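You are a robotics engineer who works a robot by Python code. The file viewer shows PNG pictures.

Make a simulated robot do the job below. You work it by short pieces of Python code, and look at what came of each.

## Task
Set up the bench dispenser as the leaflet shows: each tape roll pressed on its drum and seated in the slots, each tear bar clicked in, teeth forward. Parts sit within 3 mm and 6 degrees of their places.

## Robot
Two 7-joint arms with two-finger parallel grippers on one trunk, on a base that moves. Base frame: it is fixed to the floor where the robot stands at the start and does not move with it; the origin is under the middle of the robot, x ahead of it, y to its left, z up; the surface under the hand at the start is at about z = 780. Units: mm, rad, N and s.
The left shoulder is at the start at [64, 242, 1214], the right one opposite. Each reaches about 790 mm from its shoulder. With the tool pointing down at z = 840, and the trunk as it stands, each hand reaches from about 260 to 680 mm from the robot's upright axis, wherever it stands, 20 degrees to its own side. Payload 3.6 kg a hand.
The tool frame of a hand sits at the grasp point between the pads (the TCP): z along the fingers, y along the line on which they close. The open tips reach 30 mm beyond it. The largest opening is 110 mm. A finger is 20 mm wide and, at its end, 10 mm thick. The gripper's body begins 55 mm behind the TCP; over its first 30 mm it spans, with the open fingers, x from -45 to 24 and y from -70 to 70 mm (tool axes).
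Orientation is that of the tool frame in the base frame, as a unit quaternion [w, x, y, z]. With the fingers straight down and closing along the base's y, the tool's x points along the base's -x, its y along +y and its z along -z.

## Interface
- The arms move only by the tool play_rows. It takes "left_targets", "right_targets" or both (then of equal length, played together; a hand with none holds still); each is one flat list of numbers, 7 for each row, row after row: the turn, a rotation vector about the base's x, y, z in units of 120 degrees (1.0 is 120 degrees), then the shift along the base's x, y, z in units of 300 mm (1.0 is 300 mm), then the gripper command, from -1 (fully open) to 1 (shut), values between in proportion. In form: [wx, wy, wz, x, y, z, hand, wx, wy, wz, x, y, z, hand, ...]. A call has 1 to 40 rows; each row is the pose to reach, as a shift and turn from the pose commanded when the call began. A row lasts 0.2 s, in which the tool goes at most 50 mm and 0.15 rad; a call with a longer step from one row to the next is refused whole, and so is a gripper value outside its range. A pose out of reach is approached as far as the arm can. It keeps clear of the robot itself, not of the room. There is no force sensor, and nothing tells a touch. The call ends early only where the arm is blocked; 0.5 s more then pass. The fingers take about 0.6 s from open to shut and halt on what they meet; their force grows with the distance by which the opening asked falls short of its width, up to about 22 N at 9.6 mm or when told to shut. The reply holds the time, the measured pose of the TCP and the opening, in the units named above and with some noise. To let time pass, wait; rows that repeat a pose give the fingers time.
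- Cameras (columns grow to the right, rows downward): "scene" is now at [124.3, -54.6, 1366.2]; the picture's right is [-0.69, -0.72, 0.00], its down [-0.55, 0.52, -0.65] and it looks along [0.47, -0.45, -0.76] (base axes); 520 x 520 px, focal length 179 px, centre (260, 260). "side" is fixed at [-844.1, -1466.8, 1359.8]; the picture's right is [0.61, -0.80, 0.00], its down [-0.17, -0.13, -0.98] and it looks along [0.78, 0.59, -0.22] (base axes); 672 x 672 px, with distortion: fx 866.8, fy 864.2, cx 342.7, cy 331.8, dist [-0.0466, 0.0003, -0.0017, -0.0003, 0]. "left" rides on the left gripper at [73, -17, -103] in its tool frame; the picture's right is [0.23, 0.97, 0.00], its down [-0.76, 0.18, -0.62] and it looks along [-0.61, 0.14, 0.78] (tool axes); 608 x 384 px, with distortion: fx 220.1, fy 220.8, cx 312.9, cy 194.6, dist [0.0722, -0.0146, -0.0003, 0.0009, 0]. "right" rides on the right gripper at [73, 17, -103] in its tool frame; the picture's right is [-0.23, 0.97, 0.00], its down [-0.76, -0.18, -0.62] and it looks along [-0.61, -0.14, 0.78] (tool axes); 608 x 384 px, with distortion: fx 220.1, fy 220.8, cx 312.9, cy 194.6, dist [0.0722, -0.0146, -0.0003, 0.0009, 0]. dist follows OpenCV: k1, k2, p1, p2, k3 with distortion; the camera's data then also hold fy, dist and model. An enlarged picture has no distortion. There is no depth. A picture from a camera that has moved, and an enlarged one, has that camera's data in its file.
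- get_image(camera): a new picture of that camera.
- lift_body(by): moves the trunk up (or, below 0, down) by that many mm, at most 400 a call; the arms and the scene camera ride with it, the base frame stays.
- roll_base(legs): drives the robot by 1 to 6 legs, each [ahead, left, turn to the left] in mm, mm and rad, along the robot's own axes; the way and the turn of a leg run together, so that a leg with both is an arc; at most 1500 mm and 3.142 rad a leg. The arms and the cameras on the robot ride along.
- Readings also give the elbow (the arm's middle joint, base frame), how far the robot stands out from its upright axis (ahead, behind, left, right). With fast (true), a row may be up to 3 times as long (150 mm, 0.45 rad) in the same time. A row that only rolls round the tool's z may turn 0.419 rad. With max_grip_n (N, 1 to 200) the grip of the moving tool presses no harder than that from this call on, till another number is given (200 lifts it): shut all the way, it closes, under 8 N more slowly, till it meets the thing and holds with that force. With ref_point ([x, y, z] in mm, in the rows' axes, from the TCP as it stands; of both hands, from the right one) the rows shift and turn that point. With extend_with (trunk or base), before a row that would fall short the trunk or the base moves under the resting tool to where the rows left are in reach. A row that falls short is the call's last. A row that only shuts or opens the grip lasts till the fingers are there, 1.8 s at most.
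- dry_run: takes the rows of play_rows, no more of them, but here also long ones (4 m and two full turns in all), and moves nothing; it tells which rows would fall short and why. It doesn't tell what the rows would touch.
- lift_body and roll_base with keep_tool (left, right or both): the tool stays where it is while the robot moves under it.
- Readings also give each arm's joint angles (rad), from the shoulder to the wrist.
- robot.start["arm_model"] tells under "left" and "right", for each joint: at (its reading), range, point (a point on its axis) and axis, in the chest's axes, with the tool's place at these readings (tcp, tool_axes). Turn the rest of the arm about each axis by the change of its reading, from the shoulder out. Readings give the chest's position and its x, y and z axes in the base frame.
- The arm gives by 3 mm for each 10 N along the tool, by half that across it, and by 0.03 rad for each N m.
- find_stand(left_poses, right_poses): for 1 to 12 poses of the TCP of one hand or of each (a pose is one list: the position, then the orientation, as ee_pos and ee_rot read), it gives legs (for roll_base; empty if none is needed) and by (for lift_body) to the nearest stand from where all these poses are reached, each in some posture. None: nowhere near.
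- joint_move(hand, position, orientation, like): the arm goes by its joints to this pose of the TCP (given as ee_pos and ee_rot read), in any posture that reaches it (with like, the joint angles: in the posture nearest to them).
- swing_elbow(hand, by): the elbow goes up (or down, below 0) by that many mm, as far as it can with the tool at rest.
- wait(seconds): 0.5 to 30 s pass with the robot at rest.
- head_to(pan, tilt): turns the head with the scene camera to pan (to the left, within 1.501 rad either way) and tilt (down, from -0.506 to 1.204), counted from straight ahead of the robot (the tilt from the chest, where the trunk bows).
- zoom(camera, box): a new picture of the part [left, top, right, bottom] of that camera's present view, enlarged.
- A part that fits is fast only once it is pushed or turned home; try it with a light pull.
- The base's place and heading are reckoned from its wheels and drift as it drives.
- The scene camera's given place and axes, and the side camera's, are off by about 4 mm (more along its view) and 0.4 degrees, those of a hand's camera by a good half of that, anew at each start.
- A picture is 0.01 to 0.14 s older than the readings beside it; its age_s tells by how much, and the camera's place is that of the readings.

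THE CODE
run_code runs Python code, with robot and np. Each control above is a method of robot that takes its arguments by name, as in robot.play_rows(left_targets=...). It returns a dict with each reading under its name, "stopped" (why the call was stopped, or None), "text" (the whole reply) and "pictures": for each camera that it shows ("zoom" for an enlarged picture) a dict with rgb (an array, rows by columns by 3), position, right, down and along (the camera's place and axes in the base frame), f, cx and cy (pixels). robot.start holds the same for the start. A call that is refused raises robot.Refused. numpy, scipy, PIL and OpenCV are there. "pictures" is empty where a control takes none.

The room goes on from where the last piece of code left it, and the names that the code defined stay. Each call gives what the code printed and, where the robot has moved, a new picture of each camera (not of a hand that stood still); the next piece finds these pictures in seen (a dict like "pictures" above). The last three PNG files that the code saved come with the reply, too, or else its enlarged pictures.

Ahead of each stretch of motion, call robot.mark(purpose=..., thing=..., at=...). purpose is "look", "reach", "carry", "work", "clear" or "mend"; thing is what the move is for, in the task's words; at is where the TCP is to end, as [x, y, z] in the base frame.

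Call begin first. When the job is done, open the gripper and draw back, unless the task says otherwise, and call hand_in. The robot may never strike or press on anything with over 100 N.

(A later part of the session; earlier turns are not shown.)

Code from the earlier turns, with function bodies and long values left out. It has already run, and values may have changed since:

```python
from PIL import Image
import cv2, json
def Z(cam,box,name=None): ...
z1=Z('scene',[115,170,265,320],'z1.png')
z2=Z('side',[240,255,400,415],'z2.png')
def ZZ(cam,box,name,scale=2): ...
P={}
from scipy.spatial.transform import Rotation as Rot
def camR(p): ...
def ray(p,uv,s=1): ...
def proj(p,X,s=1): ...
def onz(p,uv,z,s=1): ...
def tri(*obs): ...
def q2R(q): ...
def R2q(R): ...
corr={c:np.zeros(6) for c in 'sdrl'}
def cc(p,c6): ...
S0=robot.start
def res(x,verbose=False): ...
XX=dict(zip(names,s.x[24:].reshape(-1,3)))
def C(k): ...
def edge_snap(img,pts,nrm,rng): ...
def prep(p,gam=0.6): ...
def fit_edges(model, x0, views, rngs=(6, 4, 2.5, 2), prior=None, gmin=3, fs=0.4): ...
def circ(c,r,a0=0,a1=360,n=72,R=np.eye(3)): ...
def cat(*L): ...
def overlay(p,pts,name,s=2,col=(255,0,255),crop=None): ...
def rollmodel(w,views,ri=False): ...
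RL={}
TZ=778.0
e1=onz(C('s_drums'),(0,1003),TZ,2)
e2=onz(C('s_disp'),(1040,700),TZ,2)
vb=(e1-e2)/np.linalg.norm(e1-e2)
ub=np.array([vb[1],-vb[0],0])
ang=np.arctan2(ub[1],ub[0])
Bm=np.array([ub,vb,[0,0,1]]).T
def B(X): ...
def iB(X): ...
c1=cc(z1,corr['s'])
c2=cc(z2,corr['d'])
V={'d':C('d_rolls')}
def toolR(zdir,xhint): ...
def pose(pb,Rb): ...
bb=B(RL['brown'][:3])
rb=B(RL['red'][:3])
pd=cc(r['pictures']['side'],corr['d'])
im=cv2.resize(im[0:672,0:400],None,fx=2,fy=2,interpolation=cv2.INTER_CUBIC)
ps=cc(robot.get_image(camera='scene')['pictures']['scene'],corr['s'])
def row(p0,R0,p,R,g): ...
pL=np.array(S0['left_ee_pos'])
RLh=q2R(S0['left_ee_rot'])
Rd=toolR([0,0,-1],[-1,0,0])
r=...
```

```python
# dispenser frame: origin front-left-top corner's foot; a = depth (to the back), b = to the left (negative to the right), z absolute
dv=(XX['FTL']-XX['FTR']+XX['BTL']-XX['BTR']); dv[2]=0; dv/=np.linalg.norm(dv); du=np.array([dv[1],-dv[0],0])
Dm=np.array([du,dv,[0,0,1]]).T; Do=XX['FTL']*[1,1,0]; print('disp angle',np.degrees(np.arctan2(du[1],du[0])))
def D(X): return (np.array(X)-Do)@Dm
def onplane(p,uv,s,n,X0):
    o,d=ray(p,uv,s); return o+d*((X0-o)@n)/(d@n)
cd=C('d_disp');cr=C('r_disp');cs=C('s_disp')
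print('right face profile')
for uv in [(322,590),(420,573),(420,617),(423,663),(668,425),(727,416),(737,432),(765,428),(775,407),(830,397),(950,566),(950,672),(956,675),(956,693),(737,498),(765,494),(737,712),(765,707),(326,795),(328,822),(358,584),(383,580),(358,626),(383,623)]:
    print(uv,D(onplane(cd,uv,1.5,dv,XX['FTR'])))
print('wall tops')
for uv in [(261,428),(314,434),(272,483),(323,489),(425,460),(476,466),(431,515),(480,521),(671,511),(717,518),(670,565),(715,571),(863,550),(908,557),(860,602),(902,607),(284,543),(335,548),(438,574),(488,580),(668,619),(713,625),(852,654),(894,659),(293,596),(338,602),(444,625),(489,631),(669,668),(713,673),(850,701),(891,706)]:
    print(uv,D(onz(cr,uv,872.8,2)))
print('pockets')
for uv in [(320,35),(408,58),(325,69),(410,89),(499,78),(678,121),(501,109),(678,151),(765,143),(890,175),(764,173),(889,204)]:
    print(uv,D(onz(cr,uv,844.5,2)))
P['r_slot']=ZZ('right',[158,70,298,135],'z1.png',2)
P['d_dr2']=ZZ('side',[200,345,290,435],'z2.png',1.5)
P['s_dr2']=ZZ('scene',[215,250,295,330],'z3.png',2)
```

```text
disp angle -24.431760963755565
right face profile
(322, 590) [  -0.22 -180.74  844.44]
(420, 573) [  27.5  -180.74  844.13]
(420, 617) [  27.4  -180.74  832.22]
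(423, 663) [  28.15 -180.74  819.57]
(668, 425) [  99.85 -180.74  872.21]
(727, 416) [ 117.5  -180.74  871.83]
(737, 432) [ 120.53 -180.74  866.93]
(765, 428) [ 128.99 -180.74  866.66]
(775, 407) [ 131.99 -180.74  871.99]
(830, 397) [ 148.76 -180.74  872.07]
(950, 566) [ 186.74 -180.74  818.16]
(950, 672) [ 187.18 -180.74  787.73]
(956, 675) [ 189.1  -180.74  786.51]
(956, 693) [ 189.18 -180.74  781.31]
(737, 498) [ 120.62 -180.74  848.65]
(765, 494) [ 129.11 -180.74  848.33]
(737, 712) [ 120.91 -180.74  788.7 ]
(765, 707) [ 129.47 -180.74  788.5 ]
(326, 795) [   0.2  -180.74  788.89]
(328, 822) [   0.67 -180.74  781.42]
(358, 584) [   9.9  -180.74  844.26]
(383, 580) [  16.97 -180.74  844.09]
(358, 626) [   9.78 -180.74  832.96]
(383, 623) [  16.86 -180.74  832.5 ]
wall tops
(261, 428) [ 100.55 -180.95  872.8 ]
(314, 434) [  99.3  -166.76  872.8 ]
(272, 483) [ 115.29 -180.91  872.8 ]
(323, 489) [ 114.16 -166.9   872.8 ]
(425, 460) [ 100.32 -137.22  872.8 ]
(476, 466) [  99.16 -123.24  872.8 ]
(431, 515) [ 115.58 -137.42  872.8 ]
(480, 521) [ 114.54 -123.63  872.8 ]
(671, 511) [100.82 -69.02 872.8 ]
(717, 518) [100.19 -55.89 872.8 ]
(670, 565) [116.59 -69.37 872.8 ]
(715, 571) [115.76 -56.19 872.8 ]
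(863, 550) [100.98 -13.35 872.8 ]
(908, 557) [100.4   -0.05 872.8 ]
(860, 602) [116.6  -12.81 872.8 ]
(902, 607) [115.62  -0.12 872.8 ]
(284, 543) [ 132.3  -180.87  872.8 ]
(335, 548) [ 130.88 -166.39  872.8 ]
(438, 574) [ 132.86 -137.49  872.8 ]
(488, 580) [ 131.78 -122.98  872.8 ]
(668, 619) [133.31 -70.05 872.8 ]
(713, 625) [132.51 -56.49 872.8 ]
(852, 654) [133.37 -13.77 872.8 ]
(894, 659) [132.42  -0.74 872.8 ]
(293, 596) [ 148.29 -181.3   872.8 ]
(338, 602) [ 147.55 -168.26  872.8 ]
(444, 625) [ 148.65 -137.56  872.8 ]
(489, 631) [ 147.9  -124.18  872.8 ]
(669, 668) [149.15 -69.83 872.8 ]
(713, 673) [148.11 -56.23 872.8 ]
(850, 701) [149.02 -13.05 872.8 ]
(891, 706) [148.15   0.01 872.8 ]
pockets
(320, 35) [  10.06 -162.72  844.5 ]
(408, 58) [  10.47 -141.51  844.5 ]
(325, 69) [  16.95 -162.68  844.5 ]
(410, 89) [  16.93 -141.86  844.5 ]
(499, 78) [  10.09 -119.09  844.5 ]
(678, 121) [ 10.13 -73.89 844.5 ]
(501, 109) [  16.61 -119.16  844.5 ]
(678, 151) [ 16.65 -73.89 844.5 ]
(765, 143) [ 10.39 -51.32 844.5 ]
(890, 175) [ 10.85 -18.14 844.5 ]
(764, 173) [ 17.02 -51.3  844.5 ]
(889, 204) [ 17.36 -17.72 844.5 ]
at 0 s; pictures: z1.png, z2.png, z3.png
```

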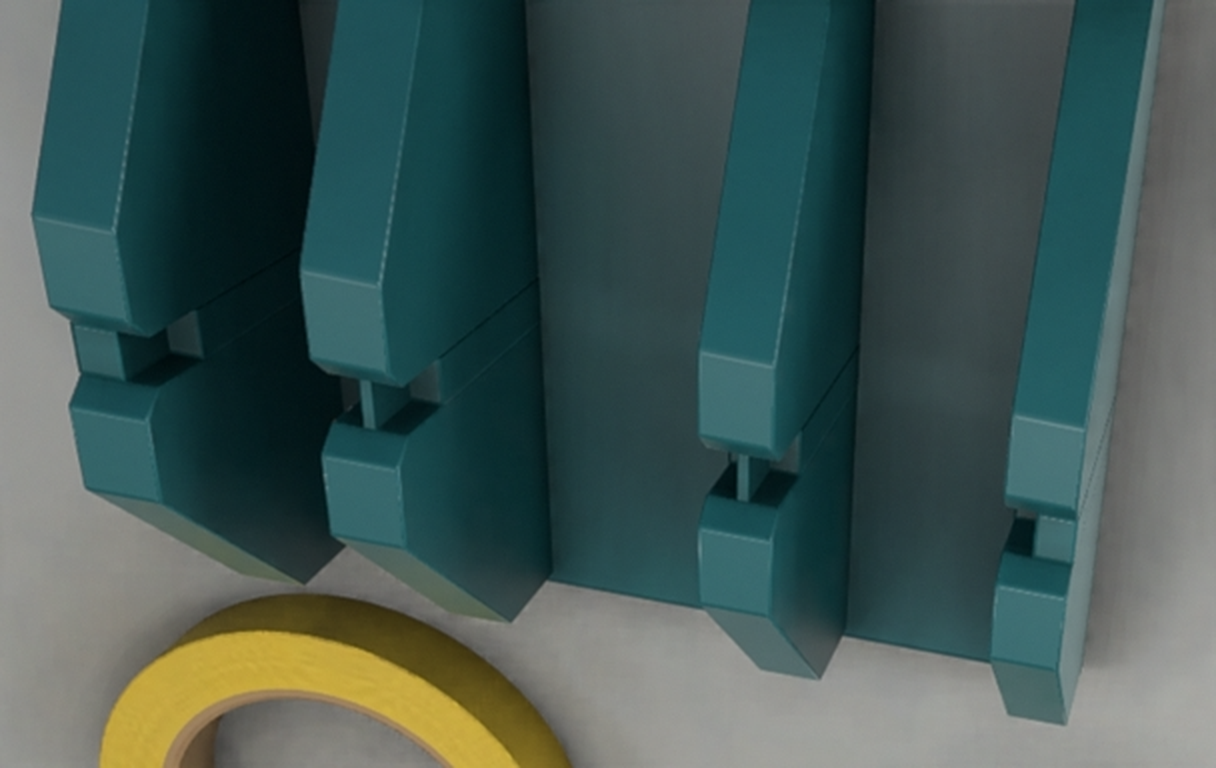

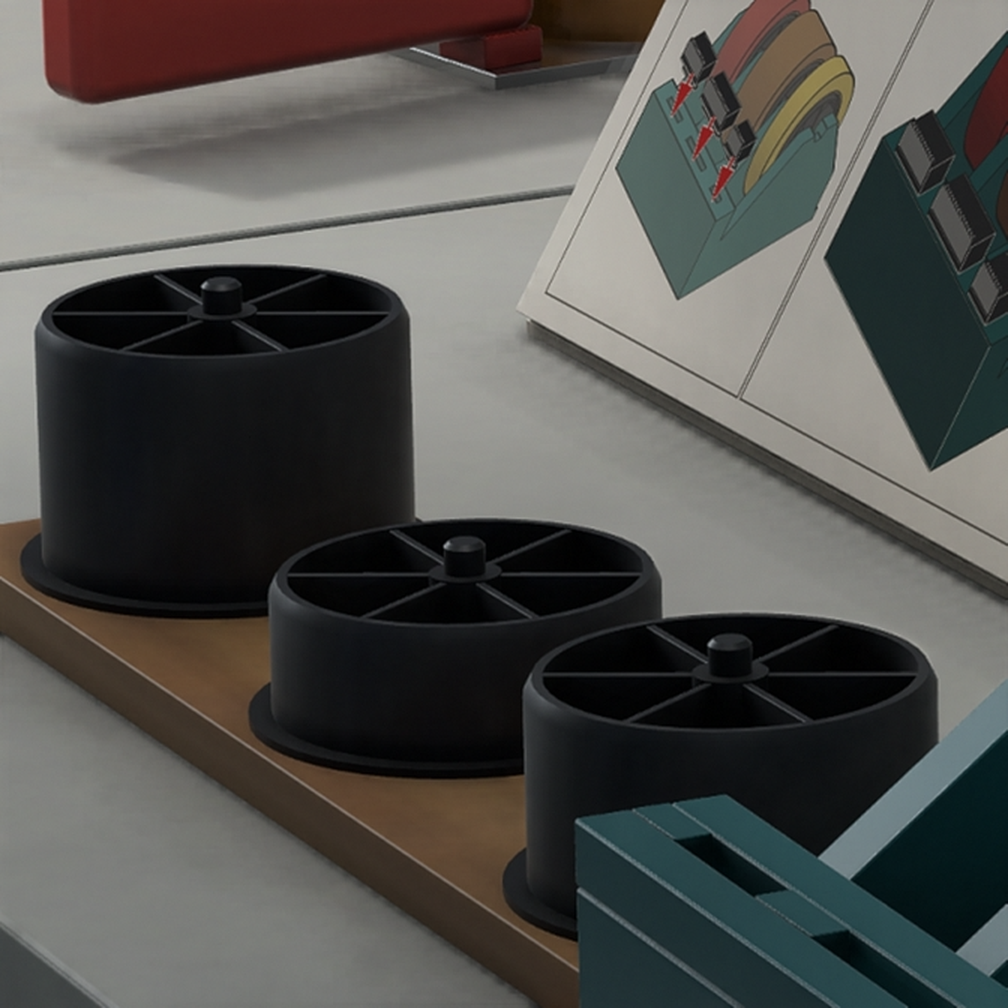

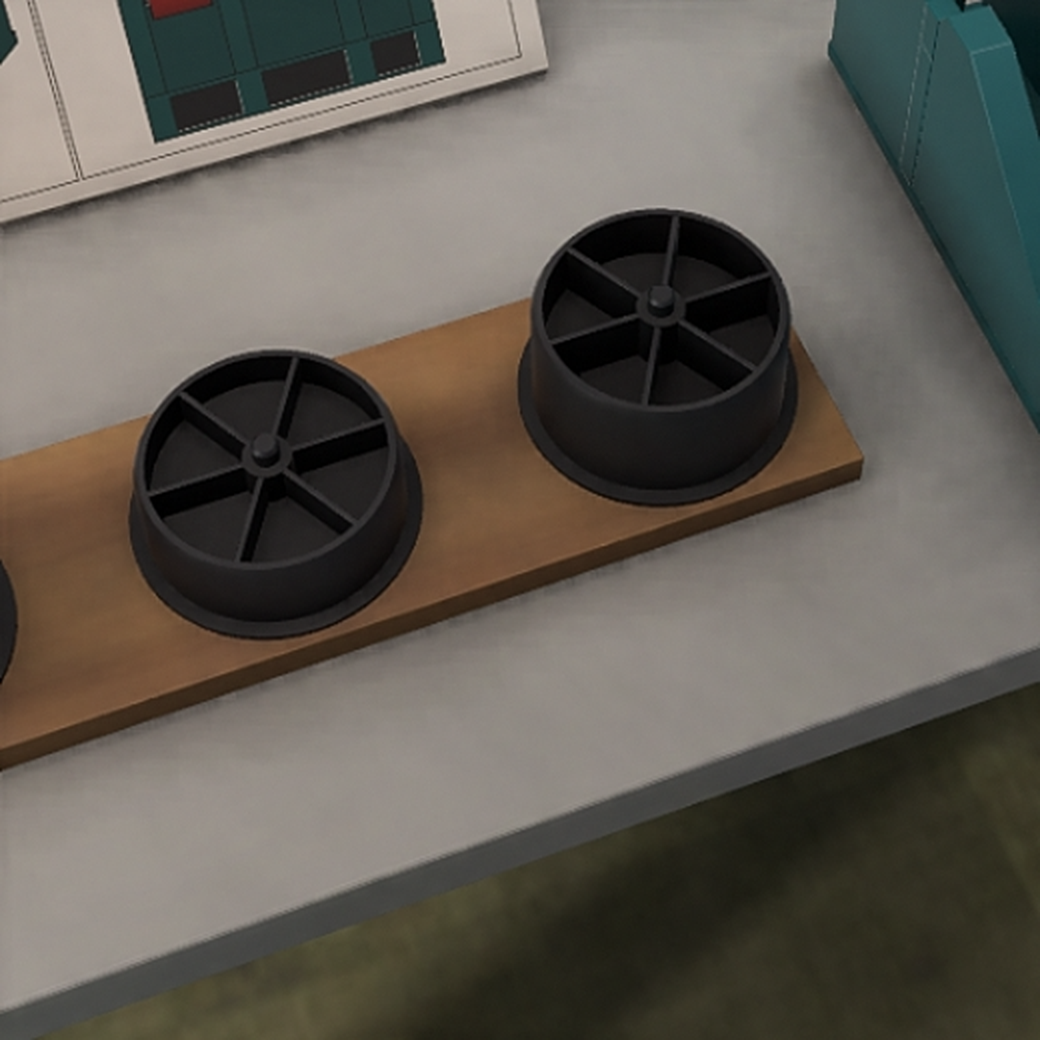

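```python
def seg(a,b,n=6,m=0.15):
    a=np.array(a,float);b=np.array(b,float);t=np.linspace(m,1-m,n)[:,None];A=a+(b-a)*t;return A,A+(b-a)/np.linalg.norm(b-a)*.3
def Rz(a): return Rot.from_rotvec([0,0,a]).as_matrix()
def xf(S,R,t): return S[0]@R.T+t,S[1]@R.T+t
# g: wall t, bay extra, slot a, wall top z, front top z (z above table)
def disp_local(g,parts='wfp',walls=(0,1,2,3)):
    t,e,sa,zt,zf,fa,fb=g; L=[]; b=0; bs=[]
    for w in(36,48,24,None):
        bs.append((b,b-t)); b-=t+((w+e) if w else 0)
    W=-b
    if 'w' in parts:
        for i in walls:
            b0,b1=bs[i]
            for bb_ in(b0,b1):
                L+=[seg([fa,bb_,zt],[sa-8,bb_,zt],4),seg([sa+8,bb_,zt],[2*sa-fa,bb_,zt],4),seg([fa,bb_,zt],[fa-45,bb_,zt-45*fb],8,.05)]
            L+=[seg([fa,b0,zt],[fa,b1,zt],4),seg([2*sa-fa,b0,zt],[2*sa-fa,b1,zt],4)]
    if 'f' in parts:
        L+=[seg([0,0,zf],[0,-W,zf],30,.02),seg([27.3,0,zf],[27.3,-W,zf],30,.02),seg([0,0,zf],[27.3,0,zf]),seg([0,-W,zf],[27.3,-W,zf])]
    if 'p' in parts:
        for i,w in enumerate((36,48,24)):
            c=(bs[i][1]+bs[i+1][0])/2;h=(w-3)/2
            L+=[seg([10.15,c-h,zf],[10.15,c+h,zf],8),seg([17.15,c-h,zf],[17.15,c+h,zf],8),seg([10.15,c-h,zf],[17.15,c-h,zf],3,.3),seg([10.15,c+h,zf],[17.15,c+h,zf],3,.3)]
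    return cat(*L)
def dm(x,k): return xf(disp_local(x[3:]),Rz(x[2]),[x[0],x[1],TZ])
P['l_disp']=P['l_rolls']
V={k:C(k) for k in('s_disp','d_disp','r_disp','r_slot')}
x,q=fit_edges(dm,[*Do[:2],np.radians(-24.43),13.7,6,124.6,94.5,66.5,100.3,.734],V,rngs=(3,2.5,2,2))
print(x,np.degrees(x[2]),q); DG=x[3:].copy(); DP0=x[:3].copy()
for k in V:
    y,q=fit_edges(lambda y,k:dm(np.r_[x[:2]+y[:2],x[2]+y[2],y[3:5],x[5:]],k),[0,0,0,*x[3:5]],{k:V[k]},rngs=(2.5,2)); print(k,y,np.degrees(y[2]),q)
overlay(V['s_disp'],dm(x,0)[0],'z1.png');overlay(V['r_disp'],dm(x,0)[0],'z2.png');
DR={}
def drum_local(w,g,az=None):
    ro,ri,rf,rb,top=g
    L=[circ([0,0,w+top],ro),circ([0,0,w+top],ri)]
    if az is not None: L+=[circ([0,0,0],rf,az-70,az+70,30),circ([0,0,2],rb,az-70,az+70,30)]
    return cat(*L)
V={k:C(k) for k in('s_drums','r_drums','l_drums','d_dr2')}
for n,w in(('big',48),('mid',36),('small',24)):
    def m(x,k):
        p=V[k];az=np.degrees(np.arctan2(p['position'][1]-x[1],p['position'][0]-x[0]))
        return xf(drum_local(w,x[3:],az),np.eye(3),x[:3])
    x,q=fit_edges(m,[*XX[n][:2],789.4,36,34,41,37.7,4],V,rngs=(2.5,2,1.5),gmin=2); DR[n]=x; print(n,x,q,B(x[:3]))
pts=np.concatenate([np.r_[xf(drum_local(w,DR[n][3:],150),np.eye(3),DR[n][:3])[0],circ(DR[n][:3]+[0,0,w/2+3],34)[0]] for n,w in(('big',48),('mid',36),('small',24))])
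overlay(C('s_dr2'),pts,'z3.png');
```

```text
[ 288.49 -402.03   -0.43   13.83    5.99  125.12   94.4    66.5   101.04    0.74] -24.607344528912805 (np.float64(0.2609187305458655), np.float64(0.8723186925434117), 979)
s_disp [-0.24 -0.07  0.   13.82  5.97] 0.064064064740204 (np.float64(0.2085111299607529), np.float64(0.9452054794520548), 292)
d_disp [-0.24 -0.19  0.   13.76  5.97] 0.03866820736673581 (np.float64(0.30503047382751824), np.float64(0.7835051546391752), 291)
r_disp [ 0.15  0.13 -0.   13.87  5.97] -0.04074602152244379 (np.float64(0.25444098085566574), np.float64(0.9169960474308301), 253)
r_slot [ 0.04 -0.04  0.   13.8   6.07] 0.02663910401554048 (np.float64(0.2535632094103342), np.float64(0.912751677852349), 149)
big [ 488.55 -120.16  789.73   36.04   33.87   41.84   37.33    4.15] (np.float64(0.2441515617042786), np.float64(0.9), 670) [496.5   81.26 789.73]
mid [ 398.4  -338.24  789.47   35.89   33.81   41.54   37.21    4.69] (np.float64(0.19572550094774016), np.float64(0.9752883031301482), 607) [ 499.19 -154.7   789.47]
small [ 443.46 -229.14  789.96   35.97   33.79   41.72   37.31    4.1 ] (np.float64(0.2357977346561001), np.float64(0.9486111111111111), 720) [497.81 -36.68 789.96]
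at 0 s; pictures: z1.png, z2.png, z3.png
```

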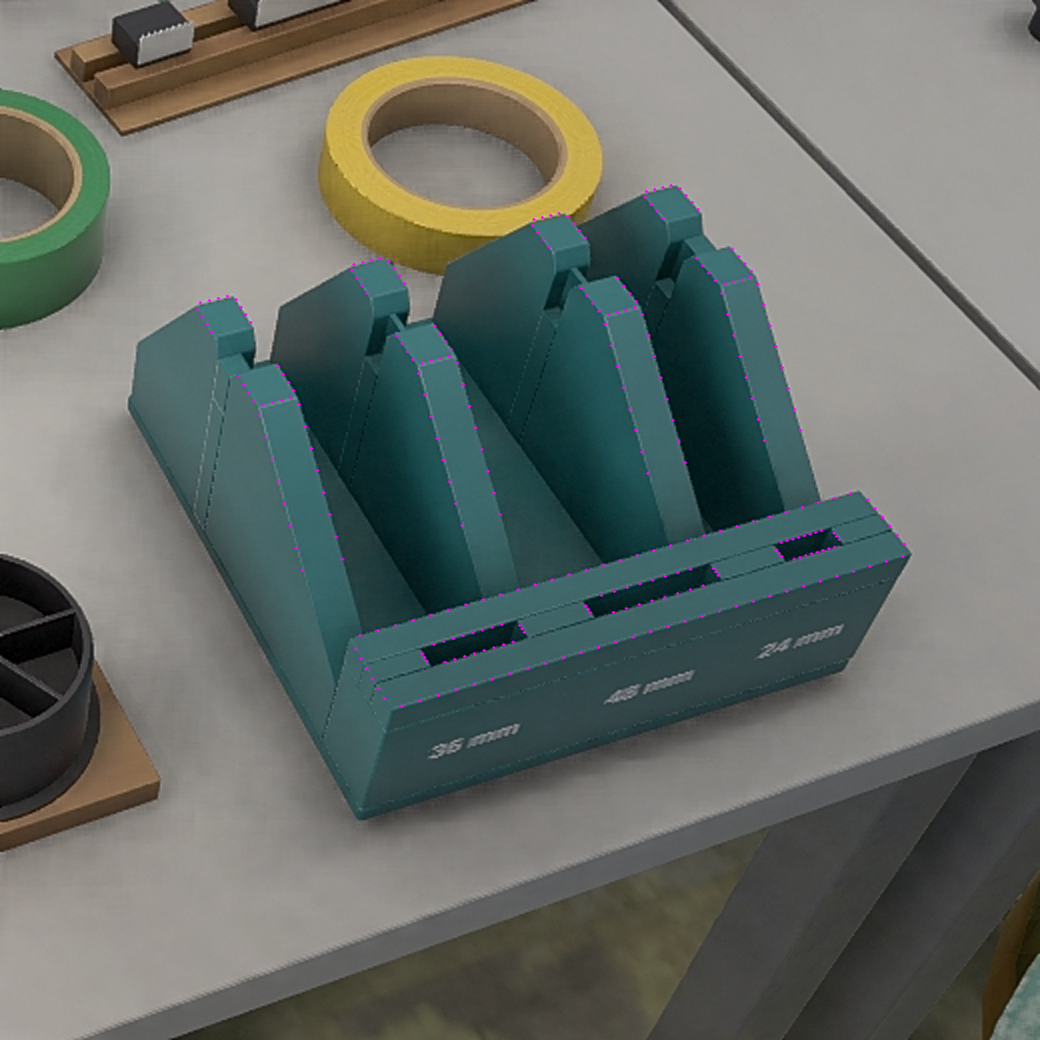

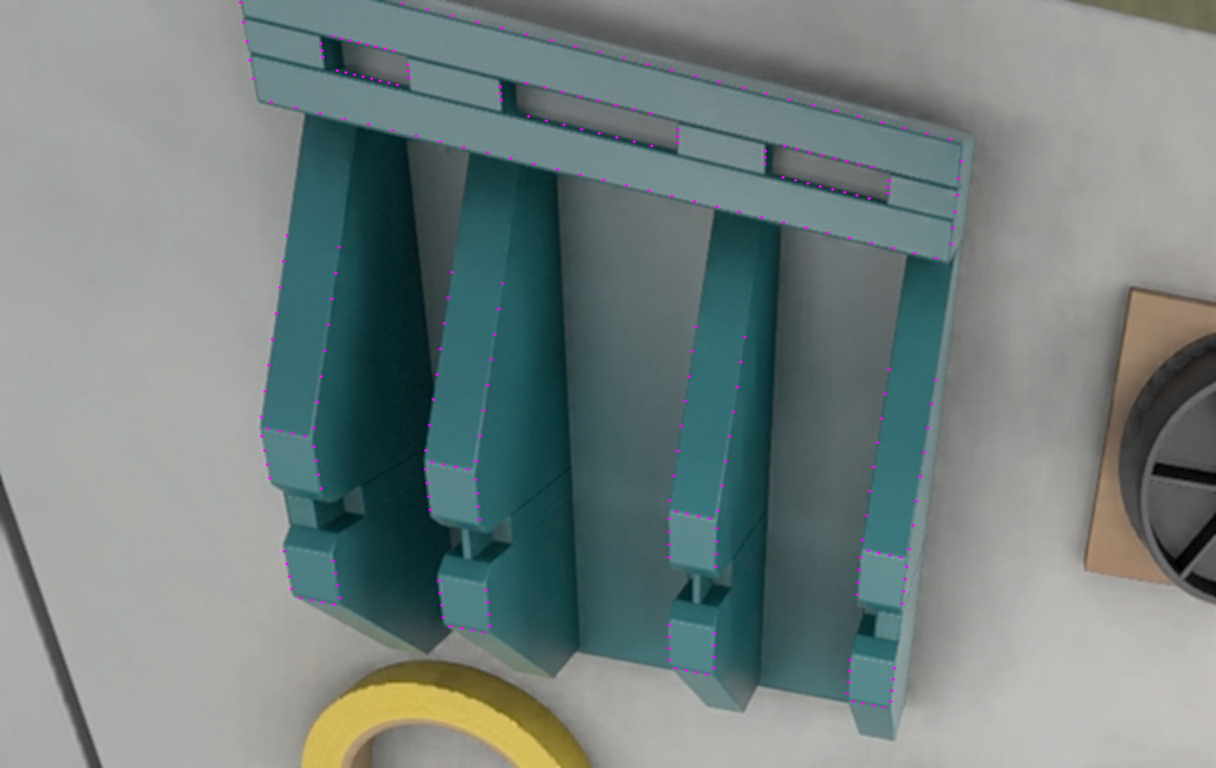

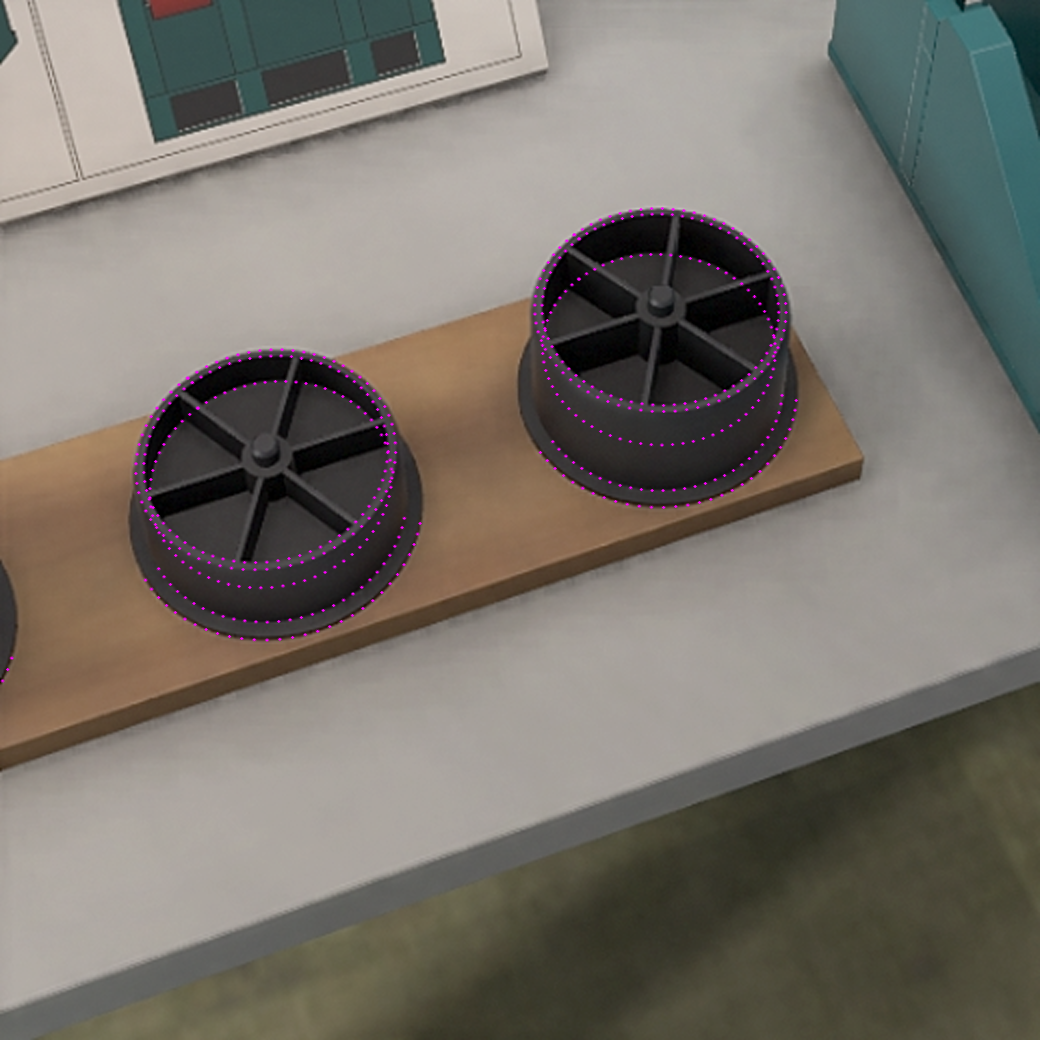

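```python
AM=S0['arm_model']
def fk_chest(h,q):
    m=AM[h];R=np.eye(3);t=np.zeros(3);pts=[];axs=[]
    for i in range(7):
        a=np.array(m['axis'][i]);a=a/np.linalg.norm(a);p=np.array(m['point'][i])
        pts.append(R@p+t);axs.append(R@a)
        Ri=Rot.from_rotvec(a*(q[i]-m['at'][i])).as_matrix(); t=t+R@(p-Ri@p); R=R@Ri
    return R@np.array(m['tcp'])+t,R@np.array(m['tool_axes']).T,np.array(pts),np.array(axs)
def chest_at(st,dz=0):  # stand in bench coords (u,v,heading deg) -> chest pose in bench coords
    Rb=Rz(np.radians(st[2])); return np.array([st[0],st[1],dz])+Rb@np.array([44.7,0,1215.]),Rb@Rot.from_rotvec([0,.1232,0]).as_matrix()
def fk(h,q,ch):
    p,R,pts,axs=fk_chest(h,q); c,Rc=ch; return Rc@p+c,Rc@R,pts@Rc.T+c,axs@Rc.T
def ik(h,p,R,ch,q0,it=60,center=0.0):
    q=np.array(q0,float);rg=np.array(AM[h]['range'])
    for _ in range(it):
        pp,RR,pts,axs=fk(h,q,ch); e=np.r_[(p-pp)/300,Rot.from_matrix(R@RR.T).as_rotvec()]
        J=np.r_[np.cross(axs,pp-pts).T/300,axs.T]
        Ji=J.T@np.linalg.inv(J@J.T+1e-3*np.eye(6)); dq=Ji@e
        if center: dq+=(np.eye(7)-Ji@J)@(-center*((q-rg.mean(1))/(np.ptp(rg,axis=1)/2))**3)
        n=np.abs(dq).max(); q=np.clip(q+dq*min(1,.4/(n+1e-9)),rg[:,0]+.02,rg[:,1]-.02)
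        if n<2e-4: break
    pp,RR,_,_=fk(h,q,ch); return q,np.linalg.norm(p-pp),np.linalg.norm(Rot.from_matrix(R@RR.T).as_rotvec())
for h in('left','right'):
    pts=np.array(AM[h]['point']);ax=np.array(AM[h]['axis'])
    print(h,np.linalg.norm(pts[3]-pts[1]),np.linalg.norm(pts[5]-pts[3]),np.degrees(np.arccos([ax[i]@ax[i+1] for i in range(6)])))
    # distance of wrist point from axis 5 and 7
    print([np.linalg.norm(np.cross(pts[5]-pts[i],ax[i])) for i in(4,6)],np.linalg.norm(pts[5]-np.array(AM[h]['tcp'])))
    d=[]
    for q4 in(0.035,.2,.4,.6,.8,1,2,2.5):
        q=np.array(AM[h]['at']);q[3]=q4;pp=fk_chest(h,q)[2];d.append(np.linalg.norm(pp[5]-pp[1]))
    print(np.array(d))
# torso's outline in the first scene picture, on the plane z=860
ps0=cc(S0['pictures']['scene'],corr['s'])
for uv in[(128,519),(200,435),(260,370),(316,316),(350,318),(357,290),(385,280)]: print(uv,onz(ps0,uv,860))
```

```text
left 313.3139958571912 289.39141314144064 [90.   90.   90.   90.   59.99 59.99]
[np.float64(0.08160913184196414), np.float64(0.10804217926347813)] 189.9345940054102
[600.8  602.7  599.53 590.37 575.32 554.54 373.78 245.61]
right 313.2807048000243 289.4177948917446 [90.   90.   90.   90.   59.98 59.99]
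[np.float64(0.018123636500432517), np.float64(0.07839263294469385)] 189.93456768055677
[600.79 602.7  599.52 590.36 575.31 554.52 373.75 245.58]
(128, 519) [180.7  200.66 860.  ]
(200, 435) [186.11  60.24 860.  ]
(260, 370) [ 185.05 -106.74  860.  ]
(316, 316) [ 171.3  -320.81  860.  ]
(350, 318) [  99.43 -387.74  860.  ]
(357, 290) [ 130.96 -491.49  860.  ]
(385, 280) [  84.39 -597.55  860.  ]
at 0 s; pictures: none, as the robot has not moved
```

```python
def seg_d(P_,a,b):
    t=np.clip(((P_-a)@(b-a))/((b-a)@(b-a)),0,1); return np.linalg.norm(P_-(a+t[:,None]*(b-a)),axis=1)
lv=np.linspace(-169,252,43); lt=np.linspace(0,1,25)
LEAF=np.array([[638+t*150,v,782+t*262] for t in lt for v in lv])
def arm_clear(h,q,ch,PTS=LEAF):
    p,R,pts,axs=fk(h,q,ch)
    return min(seg_d(PTS,pts[1],pts[3]).min()-55,seg_d(PTS,pts[3],pts[4]).min()-50,seg_d(PTS,pts[4],pts[5]).min()-42,seg_d(PTS,pts[5],pts[6]).min()-40)
rng_=np.random.default_rng(0)
def all_ik(h,p,R,ch,n=40):
    rg=np.array(AM[h]['range']);out=[]
    for i in range(n):
        q0=np.array(AM[h]['at']) if i==0 else np.clip(np.array(AM[h]['at'])+rng_.normal(0,.9,7),rg[:,0],rg[:,1])
        q,e,er=ik(h,np.array(p,float),R,ch,q0,40)
        if e<1 and er<.01: out.append(q)
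    return out
bb=B(RL['brown'][:3])
for st in[(190,-130,-40),(200,-130,-45),(210,-130,-45),(200,-160,-55),(220,-130,-45),(220,-170,-55),(200,-100,-60)]:
    ch=chest_at(st); S=all_ik('left',bb+[0,0,12],Rd,ch,25)
    c=[arm_clear('left',q,ch) for q in S]
    if S:
        i=np.argmax(c);pts=fk('left',S[i],ch)[2];print(st,len(S),'best clear',round(c[i]),S[i],'sh',pts[1],'el',pts[3],'from start',round(c[0]),S[0])
    else: print(st,'none')
```

```text
(190, -130, -40) 24 best clear 28 [ 1.79  1.12 -2.54  1.05  2.42 -1.01  0.65] sh [ 394.65   14.19 1212.8 ] el [ 686.75  127.07 1202.84] from start 21 [ 1.64  1.19 -2.25  1.05  2.27 -1.11  0.74]
(200, -130, -45) 23 best clear 29 [ 1.88  1.33 -2.55  1.19  2.26 -1.01  0.73] sh [ 416.43   -4.19 1212.8 ] el [ 693.46  141.97 1205.24] from start 29 [ 1.87  1.34 -2.53  1.19  2.25 -1.02  0.74]
(210, -130, -45) 23 best clear 30 [ 1.91  1.37 -2.55  1.25  2.19 -1.02  0.79] sh [ 426.43   -4.19 1212.8 ] el [ 697.81  152.23 1205.68] from start 30 [ 1.91  1.37 -2.55  1.25  2.19 -1.02  0.79]
(200, -160, -55) 25 best clear 34 [ 0.39  1.68 -1.2   1.21  2.38 -0.91  0.52] sh [ 434.99  -73.69 1212.78] el [ 696.37   98.85 1221.61] from start -37 [ 2.79  2.15 -2.47  1.21  1.62 -1.81  0.86]
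(220, -130, -45) 22 best clear 31 [ 1.94  1.41 -2.55  1.31  2.12 -1.03  0.84] sh [ 436.43   -4.19 1212.8 ] el [ 701.89  162.07 1205.34] from start 31 [ 1.94  1.41 -2.55  1.31  2.12 -1.03  0.84]
(220, -170, -55) 24 best clear 32 [ 1.22  1.74 -1.91  1.31  2.19 -0.96  0.62] sh [ 454.99  -83.69 1212.79] el [ 695.04  117.64 1215.81] from start -39 [ 2.74  2.24 -2.36  1.31  1.59 -1.89  0.89]
(200, -100, -60) 22 best clear 49 [ 2.95  1.35  2.29  1.31  2.61 -0.71  0.44] sh [ 441.61  -34.49 1212.8 ] el [ 725.85   91.77 1250.63] from start -39 [ 2.74  2.21 -2.4   1.31  1.6  -1.86  0.99]
at 0 s; pictures: none, as the robot has not moved
```

```python
def tiltA(az,th):  # fingers point towards azimuth az, th from the vertical, camera on top
    h=np.array([np.cos(np.radians(az)),np.sin(np.radians(az)),0]);t=np.radians(th)
    return toolR(h*np.sin(t)-np.array([0,0,np.cos(t)]),h*np.cos(t)+np.array([0,0,np.sin(t)]))
def at(c,R,d=20): return np.array(c,float)-R[:,2]*d
TH=50
dA=DP0[2]-ang; Dob=B([DP0[0],DP0[1],0])
def Db(a,b,z): return Dob+Rz(dA)@np.array([a,b,0])+[0,0,z]
Rpl=Rz(dA)@toolR([0,np.cos(np.radians(TH)),-np.sin(np.radians(TH))],[0,-1,0])
Ry=Rz(dA)@toolR([0,1,0],[-1,0,0]); Ry2=Rz(dA)@toolR([0,1,0],[1,0,0])
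KP={'redpick':(at([915.5,-482.8,800.5],tiltA(-10,TH)),tiltA(-10,TH)),
'reddrum-90':(at([499,-155,814.5],tiltA(-90,TH)),tiltA(-90,TH)),
'reddrum-60':(at([499,-155,814.5],tiltA(-60,TH)),tiltA(-60,TH)),
'redplace':(at(Db(125,-40,852.5),Rpl),Rpl),
'br45':(at([496.5,81,826],tiltA(50,TH)),tiltA(50,TH)),
'brplace':(at(Db(125,-107,852.5),Rpl),Rpl),
'ypick':(np.array([681,-393,822.]),Rd),
'ydrum':(np.array([498,-82,840.]),Rd),
'yplace':(Db(125,-185,897),Ry),'yplace2':(Db(125,-185,897),Ry2),
'bar36':(np.array([803,-505,828.]),Rd),'bar24':(np.array([787,-350,828.]),Rd),
'pl36':(Db(14,-35,877),Rd),'pl24':(Db(14,-152,877),Rd)}
def torso_clear(h,q,st):
    pts=fk(h,q,chest_at(st))[2]; L=np.r_[np.linspace(pts[2],pts[3],5)[2:],np.linspace(pts[3],pts[5],6),pts[6:7]]
    L=(L-[st[0],st[1],0])@Rz(np.radians(st[2])); d=np.hypot((L[:,0]-25)/150,L[:,1]/175); return ((d-1)*155-48).min()
def best(h,p,R,st,n=10):
    ch=chest_at(st);S=all_ik(h,p,R,ch,n);rg=np.array(AM[h]['range'])
    sh=fk(h,AM[h]['at'],ch)[2][1];d=np.linalg.norm(p-R[:,2]*190-sh)
    if not S: return 'X(%d)'%d
    c=[torso_clear(h,q,st) for q in S];i=int(np.argmax(c));return '%d/%d'%(d,c[i])
for st in[(160,-170,10),(180,-170,10),(170,-120,15),(170,-120,25),(190,-120,10),(150,-150,20)]:
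    print(st,' '.join(k+':'+best('right',*KP[k],st,6) for k in KP))
```

```text
(160, -170, 10) redpick:567/167 reddrum-90:535/68 reddrum-60:488/71 redplace:344/191 br45:453/43 brplace:357/195 ypick:462/185 ydrum:432/123 yplace:X(480) yplace2:480/193 bar36:582/174 bar24:559/161 pl36:248/73 pl24:X(223)
(180, -170, 10) redpick:550/170 reddrum-90:526/68 reddrum-60:482/60 redplace:328/194 br45:X(448) brplace:341/195 ypick:444/186 ydrum:421/105 yplace:X(469) yplace2:469/194 bar36:563/179 bar24:540/170 pl36:X(234) pl24:X(208)
(170, -120, 15) redpick:552/163 reddrum-90:478/105 reddrum-60:433/49 redplace:333/195 br45:399/9 brplace:358/192 ypick:439/193 ydrum:373/111 yplace:X(498) yplace2:498/193 bar36:570/176 bar24:530/182 pl36:X(208) pl24:X(213)
(170, -120, 25) redpick:528/192 reddrum-90:445/120 reddrum-60:406/49 redplace:317/191 br45:374/15 brplace:347/188 ypick:412/194 ydrum:338/108 yplace:X(497) yplace2:497/193 bar36:546/195 bar24:498/193 pl36:X(181) pl24:X(203)
(190, -120, 10) redpick:549/171 reddrum-90:485/90 reddrum-60:440/29 redplace:330/192 br45:407/-4 brplace:353/193 ypick:437/189 ydrum:380/91 yplace:X(491) yplace2:491/194 bar36:566/183 bar24:529/178 pl36:X(210) pl24:X(210)
(150, -150, 20) redpick:550/184 reddrum-90:492/107 reddrum-60:447/81 redplace:330/194 br45:413/45 brplace:351/193 ypick:438/194 ydrum:387/136 yplace:X(488) yplace2:488/194 bar36:566/189 bar24:531/167 pl36:X(214) pl24:X(209)
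at 0 s; pictures: none, as the robot has not moved
```

```python
from scipy.spatial.transform import Slerp
from scipy.interpolate import PchipInterpolator
def interp_path(wps,vmax=40,wmax=0.13,ease=True,smooth=True):
    # wps: list of (p,R,g); returns poses per row, eased at both ends, corners rounded by a shape-keeping spline
    ps=np.array([w[0] for w in wps],float);Rs=Rot.from_matrix(np.array([w[1] for w in wps]));gs=np.array([w[2] for w in wps],float)
    L=[max(np.linalg.norm(ps[i+1]-ps[i])/vmax,(Rs[i+1]*Rs[i].inv()).magnitude()/wmax,1e-3) for i in range(len(wps)-1)]
    T=np.r_[0,np.cumsum(L)]; fp=PchipInterpolator(T,ps) if (smooth and len(wps)>2) else (lambda t:np.stack([np.interp(t,T,ps[:,i]) for i in range(3)],-1)); fr=Slerp(T,Rs)
    tt=np.linspace(0,T[-1],600); pp=fp(tt); rr=fr(tt)
    c=np.r_[0,np.cumsum(np.maximum(np.linalg.norm(np.diff(pp,axis=0),axis=1)/vmax,(rr[1:]*rr[:-1].inv()).magnitude()/wmax)+1e-9)]
    n=max(1,int(np.ceil(c[-1]-1e-6)))
    if ease and n>=3:
        n+=1; w=np.ones(n); w[0]=.6; w[-1]=.4; s=np.cumsum(w)/w.sum()
    else: s=np.arange(1,n+1)/n
    t=np.clip(np.interp(s*c[-1],c,tt),0,T[-1]); t[-1]=T[-1]
    return [(fp(x),fr(x).as_matrix(),float(np.interp(x,T,gs))) for x in t]
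def rows_of(p0,R0,path): return [float(v) for p,R,g in path for v in row(p0,R0,p,R,g)]
def emu(h,st,wps_b,state,vmax=120,wmax=.35):
    # dry run of bench poses as if the robot stood at st; state = latest readings
    x,y,hd=state['robot x, y, heading']; Rn=Rz(hd)@Rz(-np.radians(st[2]))
    p0=np.array(state[h+'_ee_pos']);R0=q2R(state[h+'_ee_rot'])
    w=[(p0,R0,-1)]+[(np.array([x,y,0])+Rn@(np.array(p,float)-[st[0],st[1],0]),Rn@R,-1) for p,R in wps_b]
    path=interp_path(w,vmax,wmax,ease=False)
    try: return len(path),robot.dry_run(**{h+'_targets':rows_of(p0,R0,path)})['text'][:900]
    except robot.Refused as e: return len(path),str(e)
BST=(200,-140,-45)
print(emu('left',BST,[([700,-100,1200],Rz(-.3)@Rd),([900,64,1130],Rd),([909,64,1000],Rd),([909,64,836],Rd)],S0,45,.14))
ch=chest_at(BST);q=np.array(AM['left']['at'])
p0,R0,_,_=fk('left',q,ch)
for p,R,g in interp_path([(p0,R0,0),([700,-100,1200],Rz(-.3)@Rd,0),([900,64,1130],Rd,0),([909,64,1000],Rd,0),([909,64,836],Rd,0)],80,.3):
    q,e,er=ik('left',p,R,ch,q);print(p,q,round(e,1),fk('left',q,ch)[2][3],round(arm_clear('left',q,ch)))
```

```text
(22, 'left hand would fall short: row 3, 4, 5, 6, 8, 9, 10, 11, 12, 13, 14, 15 (row 3: joint 5 at its end (1 is at the shoulder); short by 12.0 mm and 0.017 rad; another posture of the arm reaches the last pose; with extend_with the robot looks for a place from which the rows are in reach)')
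[ 452.46 -369.89 1230.01] [ 2.39  0.29 -1.63  1.83  2.84 -1.88  2.16] 1.5 [ 627.01 -139.25 1408.2 ] 321
[ 500.07 -311.29 1227.28] [ 2.42  0.53 -1.66  2.01  2.84 -1.9   2.21] 5.5 [ 660.9   -71.21 1400.29] 305
[ 549.45 -254.31 1222.42] [ 2.55  0.77 -1.82  2.14  2.84 -1.91  2.14] 9.8 [ 671.31    7.58 1393.71] 298
[ 600.48 -198.98 1215.79] [ 2.78  0.97 -2.1   2.2   2.84 -1.94  2.03] 9.9 [ 662.56   82.62 1380.77] 294
[ 653.06 -145.32 1207.77] [ 2.95  1.17 -2.32  2.19  2.84 -2.11  2.01] 9.5 [ 658.09  137.78 1341.91] 269
[ 707.15  -93.33 1198.79] [ 2.95  1.39 -2.33  2.1   2.84 -2.47  2.16] 23.2 [ 661.23  169.54 1279.73] 213
[ 763.09  -43.53 1188.84] [ 2.95  1.54 -2.32  1.95  2.84 -2.84  2.34] 43.0 [ 656.74  185.43 1236.63] 178
[ 819.98    4.44 1175.81] [ 2.18  1.59 -1.54  1.74  2.84 -2.84  2.15] 15.6 [ 651.28  192.89 1224.02] 171
[ 876.68   49.27 1154.29] [ 2.17  1.58 -1.61  1.48  2.66 -2.68  1.74] 0.0 [ 654.09  189.68 1223.81] 169
[ 904.97   64.   1092.8 ] [ 2.09  1.59 -1.72  1.38  2.34 -2.27  1.39] 0.0 [ 653.22  190.94 1217.22] 148
[ 908.82   64.   1017.34] [ 1.98  1.61 -1.86  1.39  2.17 -1.9   1.18] 0.0 [ 650.31  194.26 1209.35] 120
[909.    64.   941.79] [ 1.86  1.57 -2.01  1.35  2.09 -1.56  1.01] 0.0 [ 657.06  186.31 1204.99] 78
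[909.    64.   866.22] [ 1.71  1.46 -2.15  1.24  2.11 -1.22  0.84] 0.0 [ 675.72  161.03 1197.46] 36
[909.  64. 836.] [ 1.62  1.39 -2.19  1.17  2.17 -1.1   0.76] 0.0 [ 684.9   145.71 1189.95] 21
at 0 s; pictures: scene, side
```

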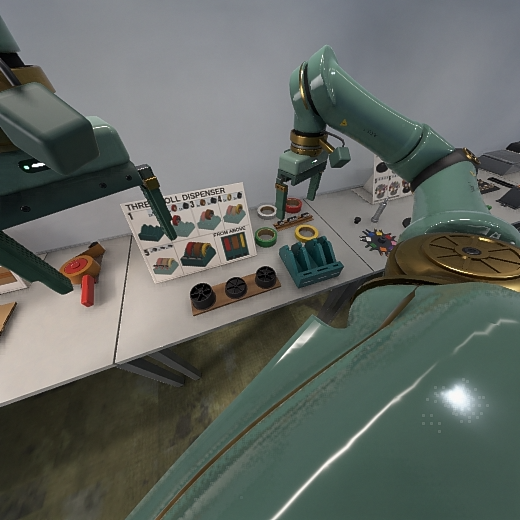

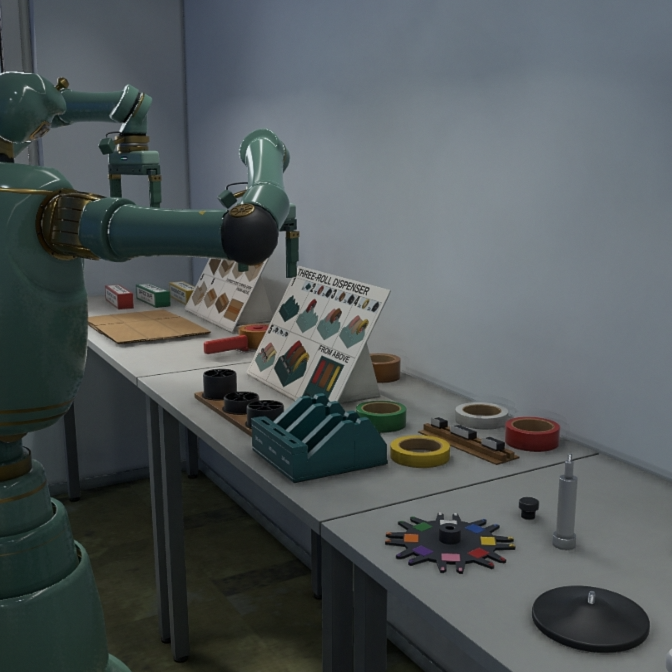

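```python
def lean(R,az,deg): # tip the fingers towards azimuth az by deg
    a=np.radians(az);return Rot.from_rotvec(np.radians(deg)*np.array([np.sin(a),-np.cos(a),0])).as_matrix()@R
print(lean(Rd,0,20)[:,2])
cands={
'a':[([620,-260,1140],lean(Rz(-.5)@Rd,-30,15)),([800,-60,1125],lean(Rz(-.2)@Rd,0,15)),([900,55,1100],lean(Rd,0,5)),([909,64,1000],Rd),([909,64,836],Rd)],
'b':[([620,-280,1140],Rz(-.5)@Rd),([800,-90,1110],Rz(-.2)@Rd),([900,50,1090],Rd),([909,64,1000],Rd),([909,64,836],Rd)],
'c':[([640,-270,1170],lean(Rz(-.5)@Rd,-40,25)),([810,-80,1130],lean(Rz(-.2)@Rd,-20,15)),([900,50,1090],Rd),([909,64,1000],Rd),([909,64,836],Rd)]}
for k,w in cands.items(): print(k,emu('left',BST,w,S0,45,.14))
```

```text
[ 0.34  0.   -0.94]
a (22, 'every row is in reach')
b (21, 'every row is in reach')
c (21, 'every row is in reach')
at 0 s; pictures: scene, side
```

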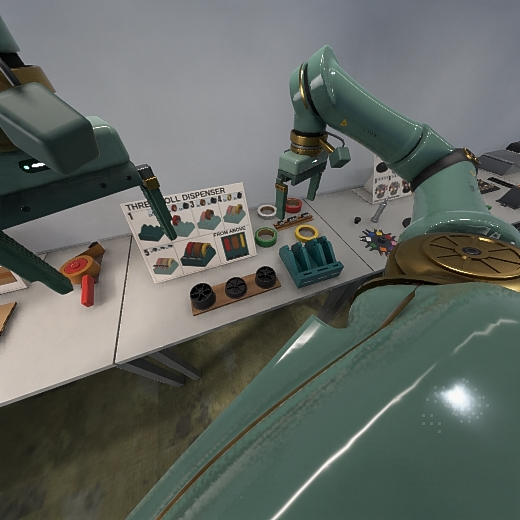

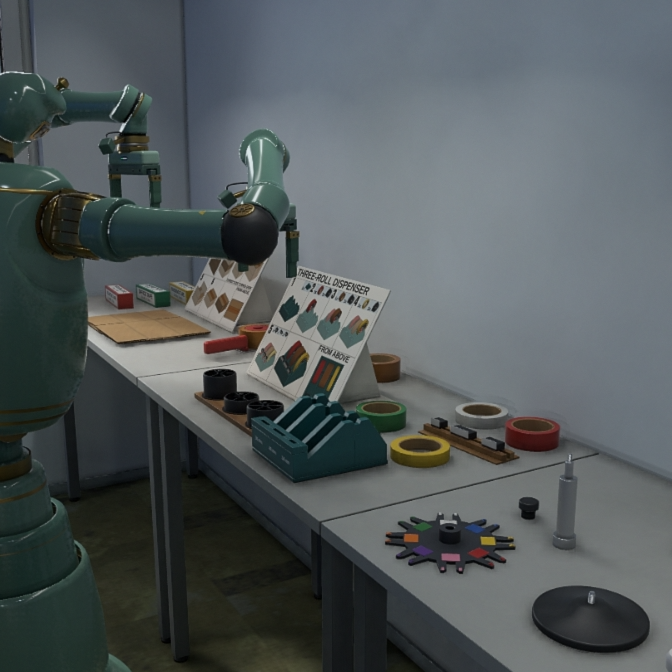

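```python
WST=(165,-170,10)
Rp=tiltA(-10,TH); Rq=tiltA(-75,TH)
red_w=[([680,-490,1060],lean(Rz(np.pi/2)@Rd,-45,20)),(at([870,-475,900],Rp),Rp),(at([915.5,-482.8,800.5],Rp),Rp),(at([900,-480,900],Rp),Rp),(at([680,-300,960],tiltA(-45,TH)),tiltA(-45,TH)),(at([499,-155,900],Rq),Rq),(at([499,-155,814],Rq),Rq),(at([499,-155,920],Rq),Rq),(at(Db(125,-40,960),Rpl),Rpl),(at(Db(125,-40,852),Rpl),Rpl)]
print(emu('right',WST,red_w,S0,80,.25))
ch=chest_at(WST);q=np.array(AM['right']['at'])
p0,R0,_,_=fk('right',q,ch);print(p0)
for p,R,g in interp_path([(p0,R0,0)]+[(p,R,0) for p,R in red_w],80,.3):
    q,e,er=ik('right',p,R,ch,q,center=.02);print(p,q,round(e,1),fk('right',q,ch)[2][3],round(arm_clear('right',q,ch)),round(torso_clear('right',q,WST)))
```

```text
(32, 'right hand would fall short: row 24 (row 24: the arm would meet the other arm; short by 6.0 mm and 0.0 rad; another posture of the arm reaches the last pose; with extend_with the robot looks for a place from which the rows are in reach)')
[ 577.36 -493.61 1139.22]
[ 586.04 -493.54 1133.14] [ 1.65  1.41 -1.14  2.12  2.74 -2.52  1.57] 0.0 [ 398.44 -682.29 1222.02] 399 196
[ 603.26 -493.15 1120.36] [ 1.76  1.37 -1.31  2.11  2.61 -2.47  1.24] 0.0 [ 409.92 -676.67 1226.22] 379 196
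[ 623.52 -492.45 1104.73] [ 1.77  1.33 -1.38  2.09  2.44 -2.39  0.91] 0.0 [ 421.04 -670.85 1225.68] 358 196
[ 646.33 -491.52 1086.77] [ 1.71  1.3  -1.4   2.07  2.25 -2.3   0.56] 0.0 [ 431.21 -665.21 1220.  ] 337 196
[ 671.2  -490.41 1067.01] [ 1.62  1.26 -1.37  2.04  2.05 -2.19  0.19] 0.0 [ 439.74 -659.97 1209.9 ] 317 196
[ 699.1  -488.52 1045.85] [ 1.51  1.22 -1.34  2.01  1.81 -2.08 -0.13] 0.0 [ 449.32 -652.99 1195.71] 295 195
[ 733.18 -484.42 1022.53] [ 1.4   1.17 -1.31  1.96  1.54 -1.94 -0.45] 0.0 [ 459.39 -643.67 1177.2 ] 271 194
[ 771.   -479.38  995.48] [ 1.28  1.11 -1.27  1.87  1.25 -1.74 -0.81] 0.0 [ 466.98 -633.33 1155.09] 252 192
[ 809.68 -474.9   963.14] [ 1.18  1.05 -1.25  1.74  0.98 -1.47 -1.17] 0.0 [ 472.28 -621.97 1132.42] 241 188
[ 846.38 -472.46  923.93] [ 1.11  0.98 -1.26  1.56  0.74 -1.14 -1.51] 0.0 [ 477.68 -608.3  1111.74] 241 184
[ 880.95 -475.7   861.24] [ 1.06  0.83 -1.28  1.23  0.59 -0.86 -1.66] 0.0 [ 494.49 -572.06 1082.55] 240 173
[ 897.84 -479.71  838.8 ] [ 1.06  0.75 -1.3   1.04  0.56 -0.74 -1.73] 0.0 [ 505.17 -549.28 1073.07] 244 168
[ 884.01 -477.11  914.26] [ 1.12  0.89 -1.24  1.35  0.72 -0.99 -1.71] 0.0 [ 493.75 -586.07 1102.39] 242 179
[ 830.12 -436.07  946.63] [ 1.07  0.88 -1.15  1.65  0.78 -1.56 -1.27] 0.0 [ 491.01 -583.75 1093.3 ] 189 177
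[ 774.06 -384.96  961.55] [ 1.02  0.77 -1.1   1.85  0.94 -2.08 -0.89] 0.0 [ 498.07 -558.25 1071.39] 148 168
[ 717.69 -332.72  970.11] [ 0.88  0.55 -0.97  1.95  1.23 -2.75 -0.39] 0.0 [ 495.2  -502.92 1022.77] 131 143
[ 660.05 -281.3   972.67] [ 1.72  0.4  -2.    1.96  1.95 -2.49  0.42] 0.0 [ 580.03 -441.04 1208.82] 144 160
[ 601.6  -231.16  965.77] [ 1.88  0.07 -2.18  1.9   2.2  -2.28  0.62] 0.0 [ 575.64 -342.2  1254.17] 178 126
[ 543.94 -181.9   950.77] [ 1.88 -0.18 -2.2   1.77  2.41 -2.19  0.76] 0.0 [ 552.01 -266.53 1253.09] 210 94
[ 495.25 -140.38  915.46] [ 1.74 -0.35 -2.21  1.54  2.59 -2.24  0.94] 0.0 [ 529.37 -221.16 1209.62] 218 71
[ 495.03 -140.2   838.89] [ 1.45 -0.33 -2.22  1.34  2.41 -2.32  0.97] 0.0 [ 519.82 -228.42 1126.99] 179 67
[ 495.03 -140.2   892.16] [ 1.63 -0.33 -2.19  1.48  2.54 -2.31  0.99] 0.0 [ 530.56 -226.26 1178.83] 205 73
[ 496.17 -143.98  940.55] [ 1.8  -0.22 -2.09  1.69  2.52 -2.18  0.97] 0.0 [ 548.68 -254.69 1229.12] 232 89
[ 504.32 -171.19  953.77] [ 1.8   0.08 -1.96  1.97  2.26 -1.99  0.94] 0.0 [ 577.31 -340.87 1236.  ] 235 107
[ 517.21 -214.18  963.6 ] [ 1.73  0.46 -1.83  2.22  2.01 -1.85  0.83] 0.0 [ 577.31 -457.14 1215.6 ] 232 118
[ 531.08 -260.43  970.28] [ 1.54  0.87 -1.62  2.37  1.83 -1.68  0.55] 0.0 [ 526.05 -573.67 1177.67] 240 150
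[ 542.17 -297.42  974.1 ] [ 1.29  1.19 -1.38  2.39  1.78 -1.34  0.12] 0.0 [ 448.96 -648.74 1161.99] 264 185
[ 546.72 -312.62  975.32] [ 1.05  1.38 -1.24  2.33  1.89 -0.95 -0.33] 0.0 [ 396.83 -679.61 1167.93] 285 194
[ 546.72 -312.62  898.26] [ 0.84  1.29 -1.25  2.2   1.72 -0.81 -0.46] 0.0 [ 400.8  -670.   1133.21] 259 191
[ 546.72 -312.62  867.32] [ 0.73  1.24 -1.21  2.14  1.67 -0.78 -0.52] 0.0 [ 399.47 -664.33 1114.1 ] 249 188
at 0 s; pictures: scene, side
```

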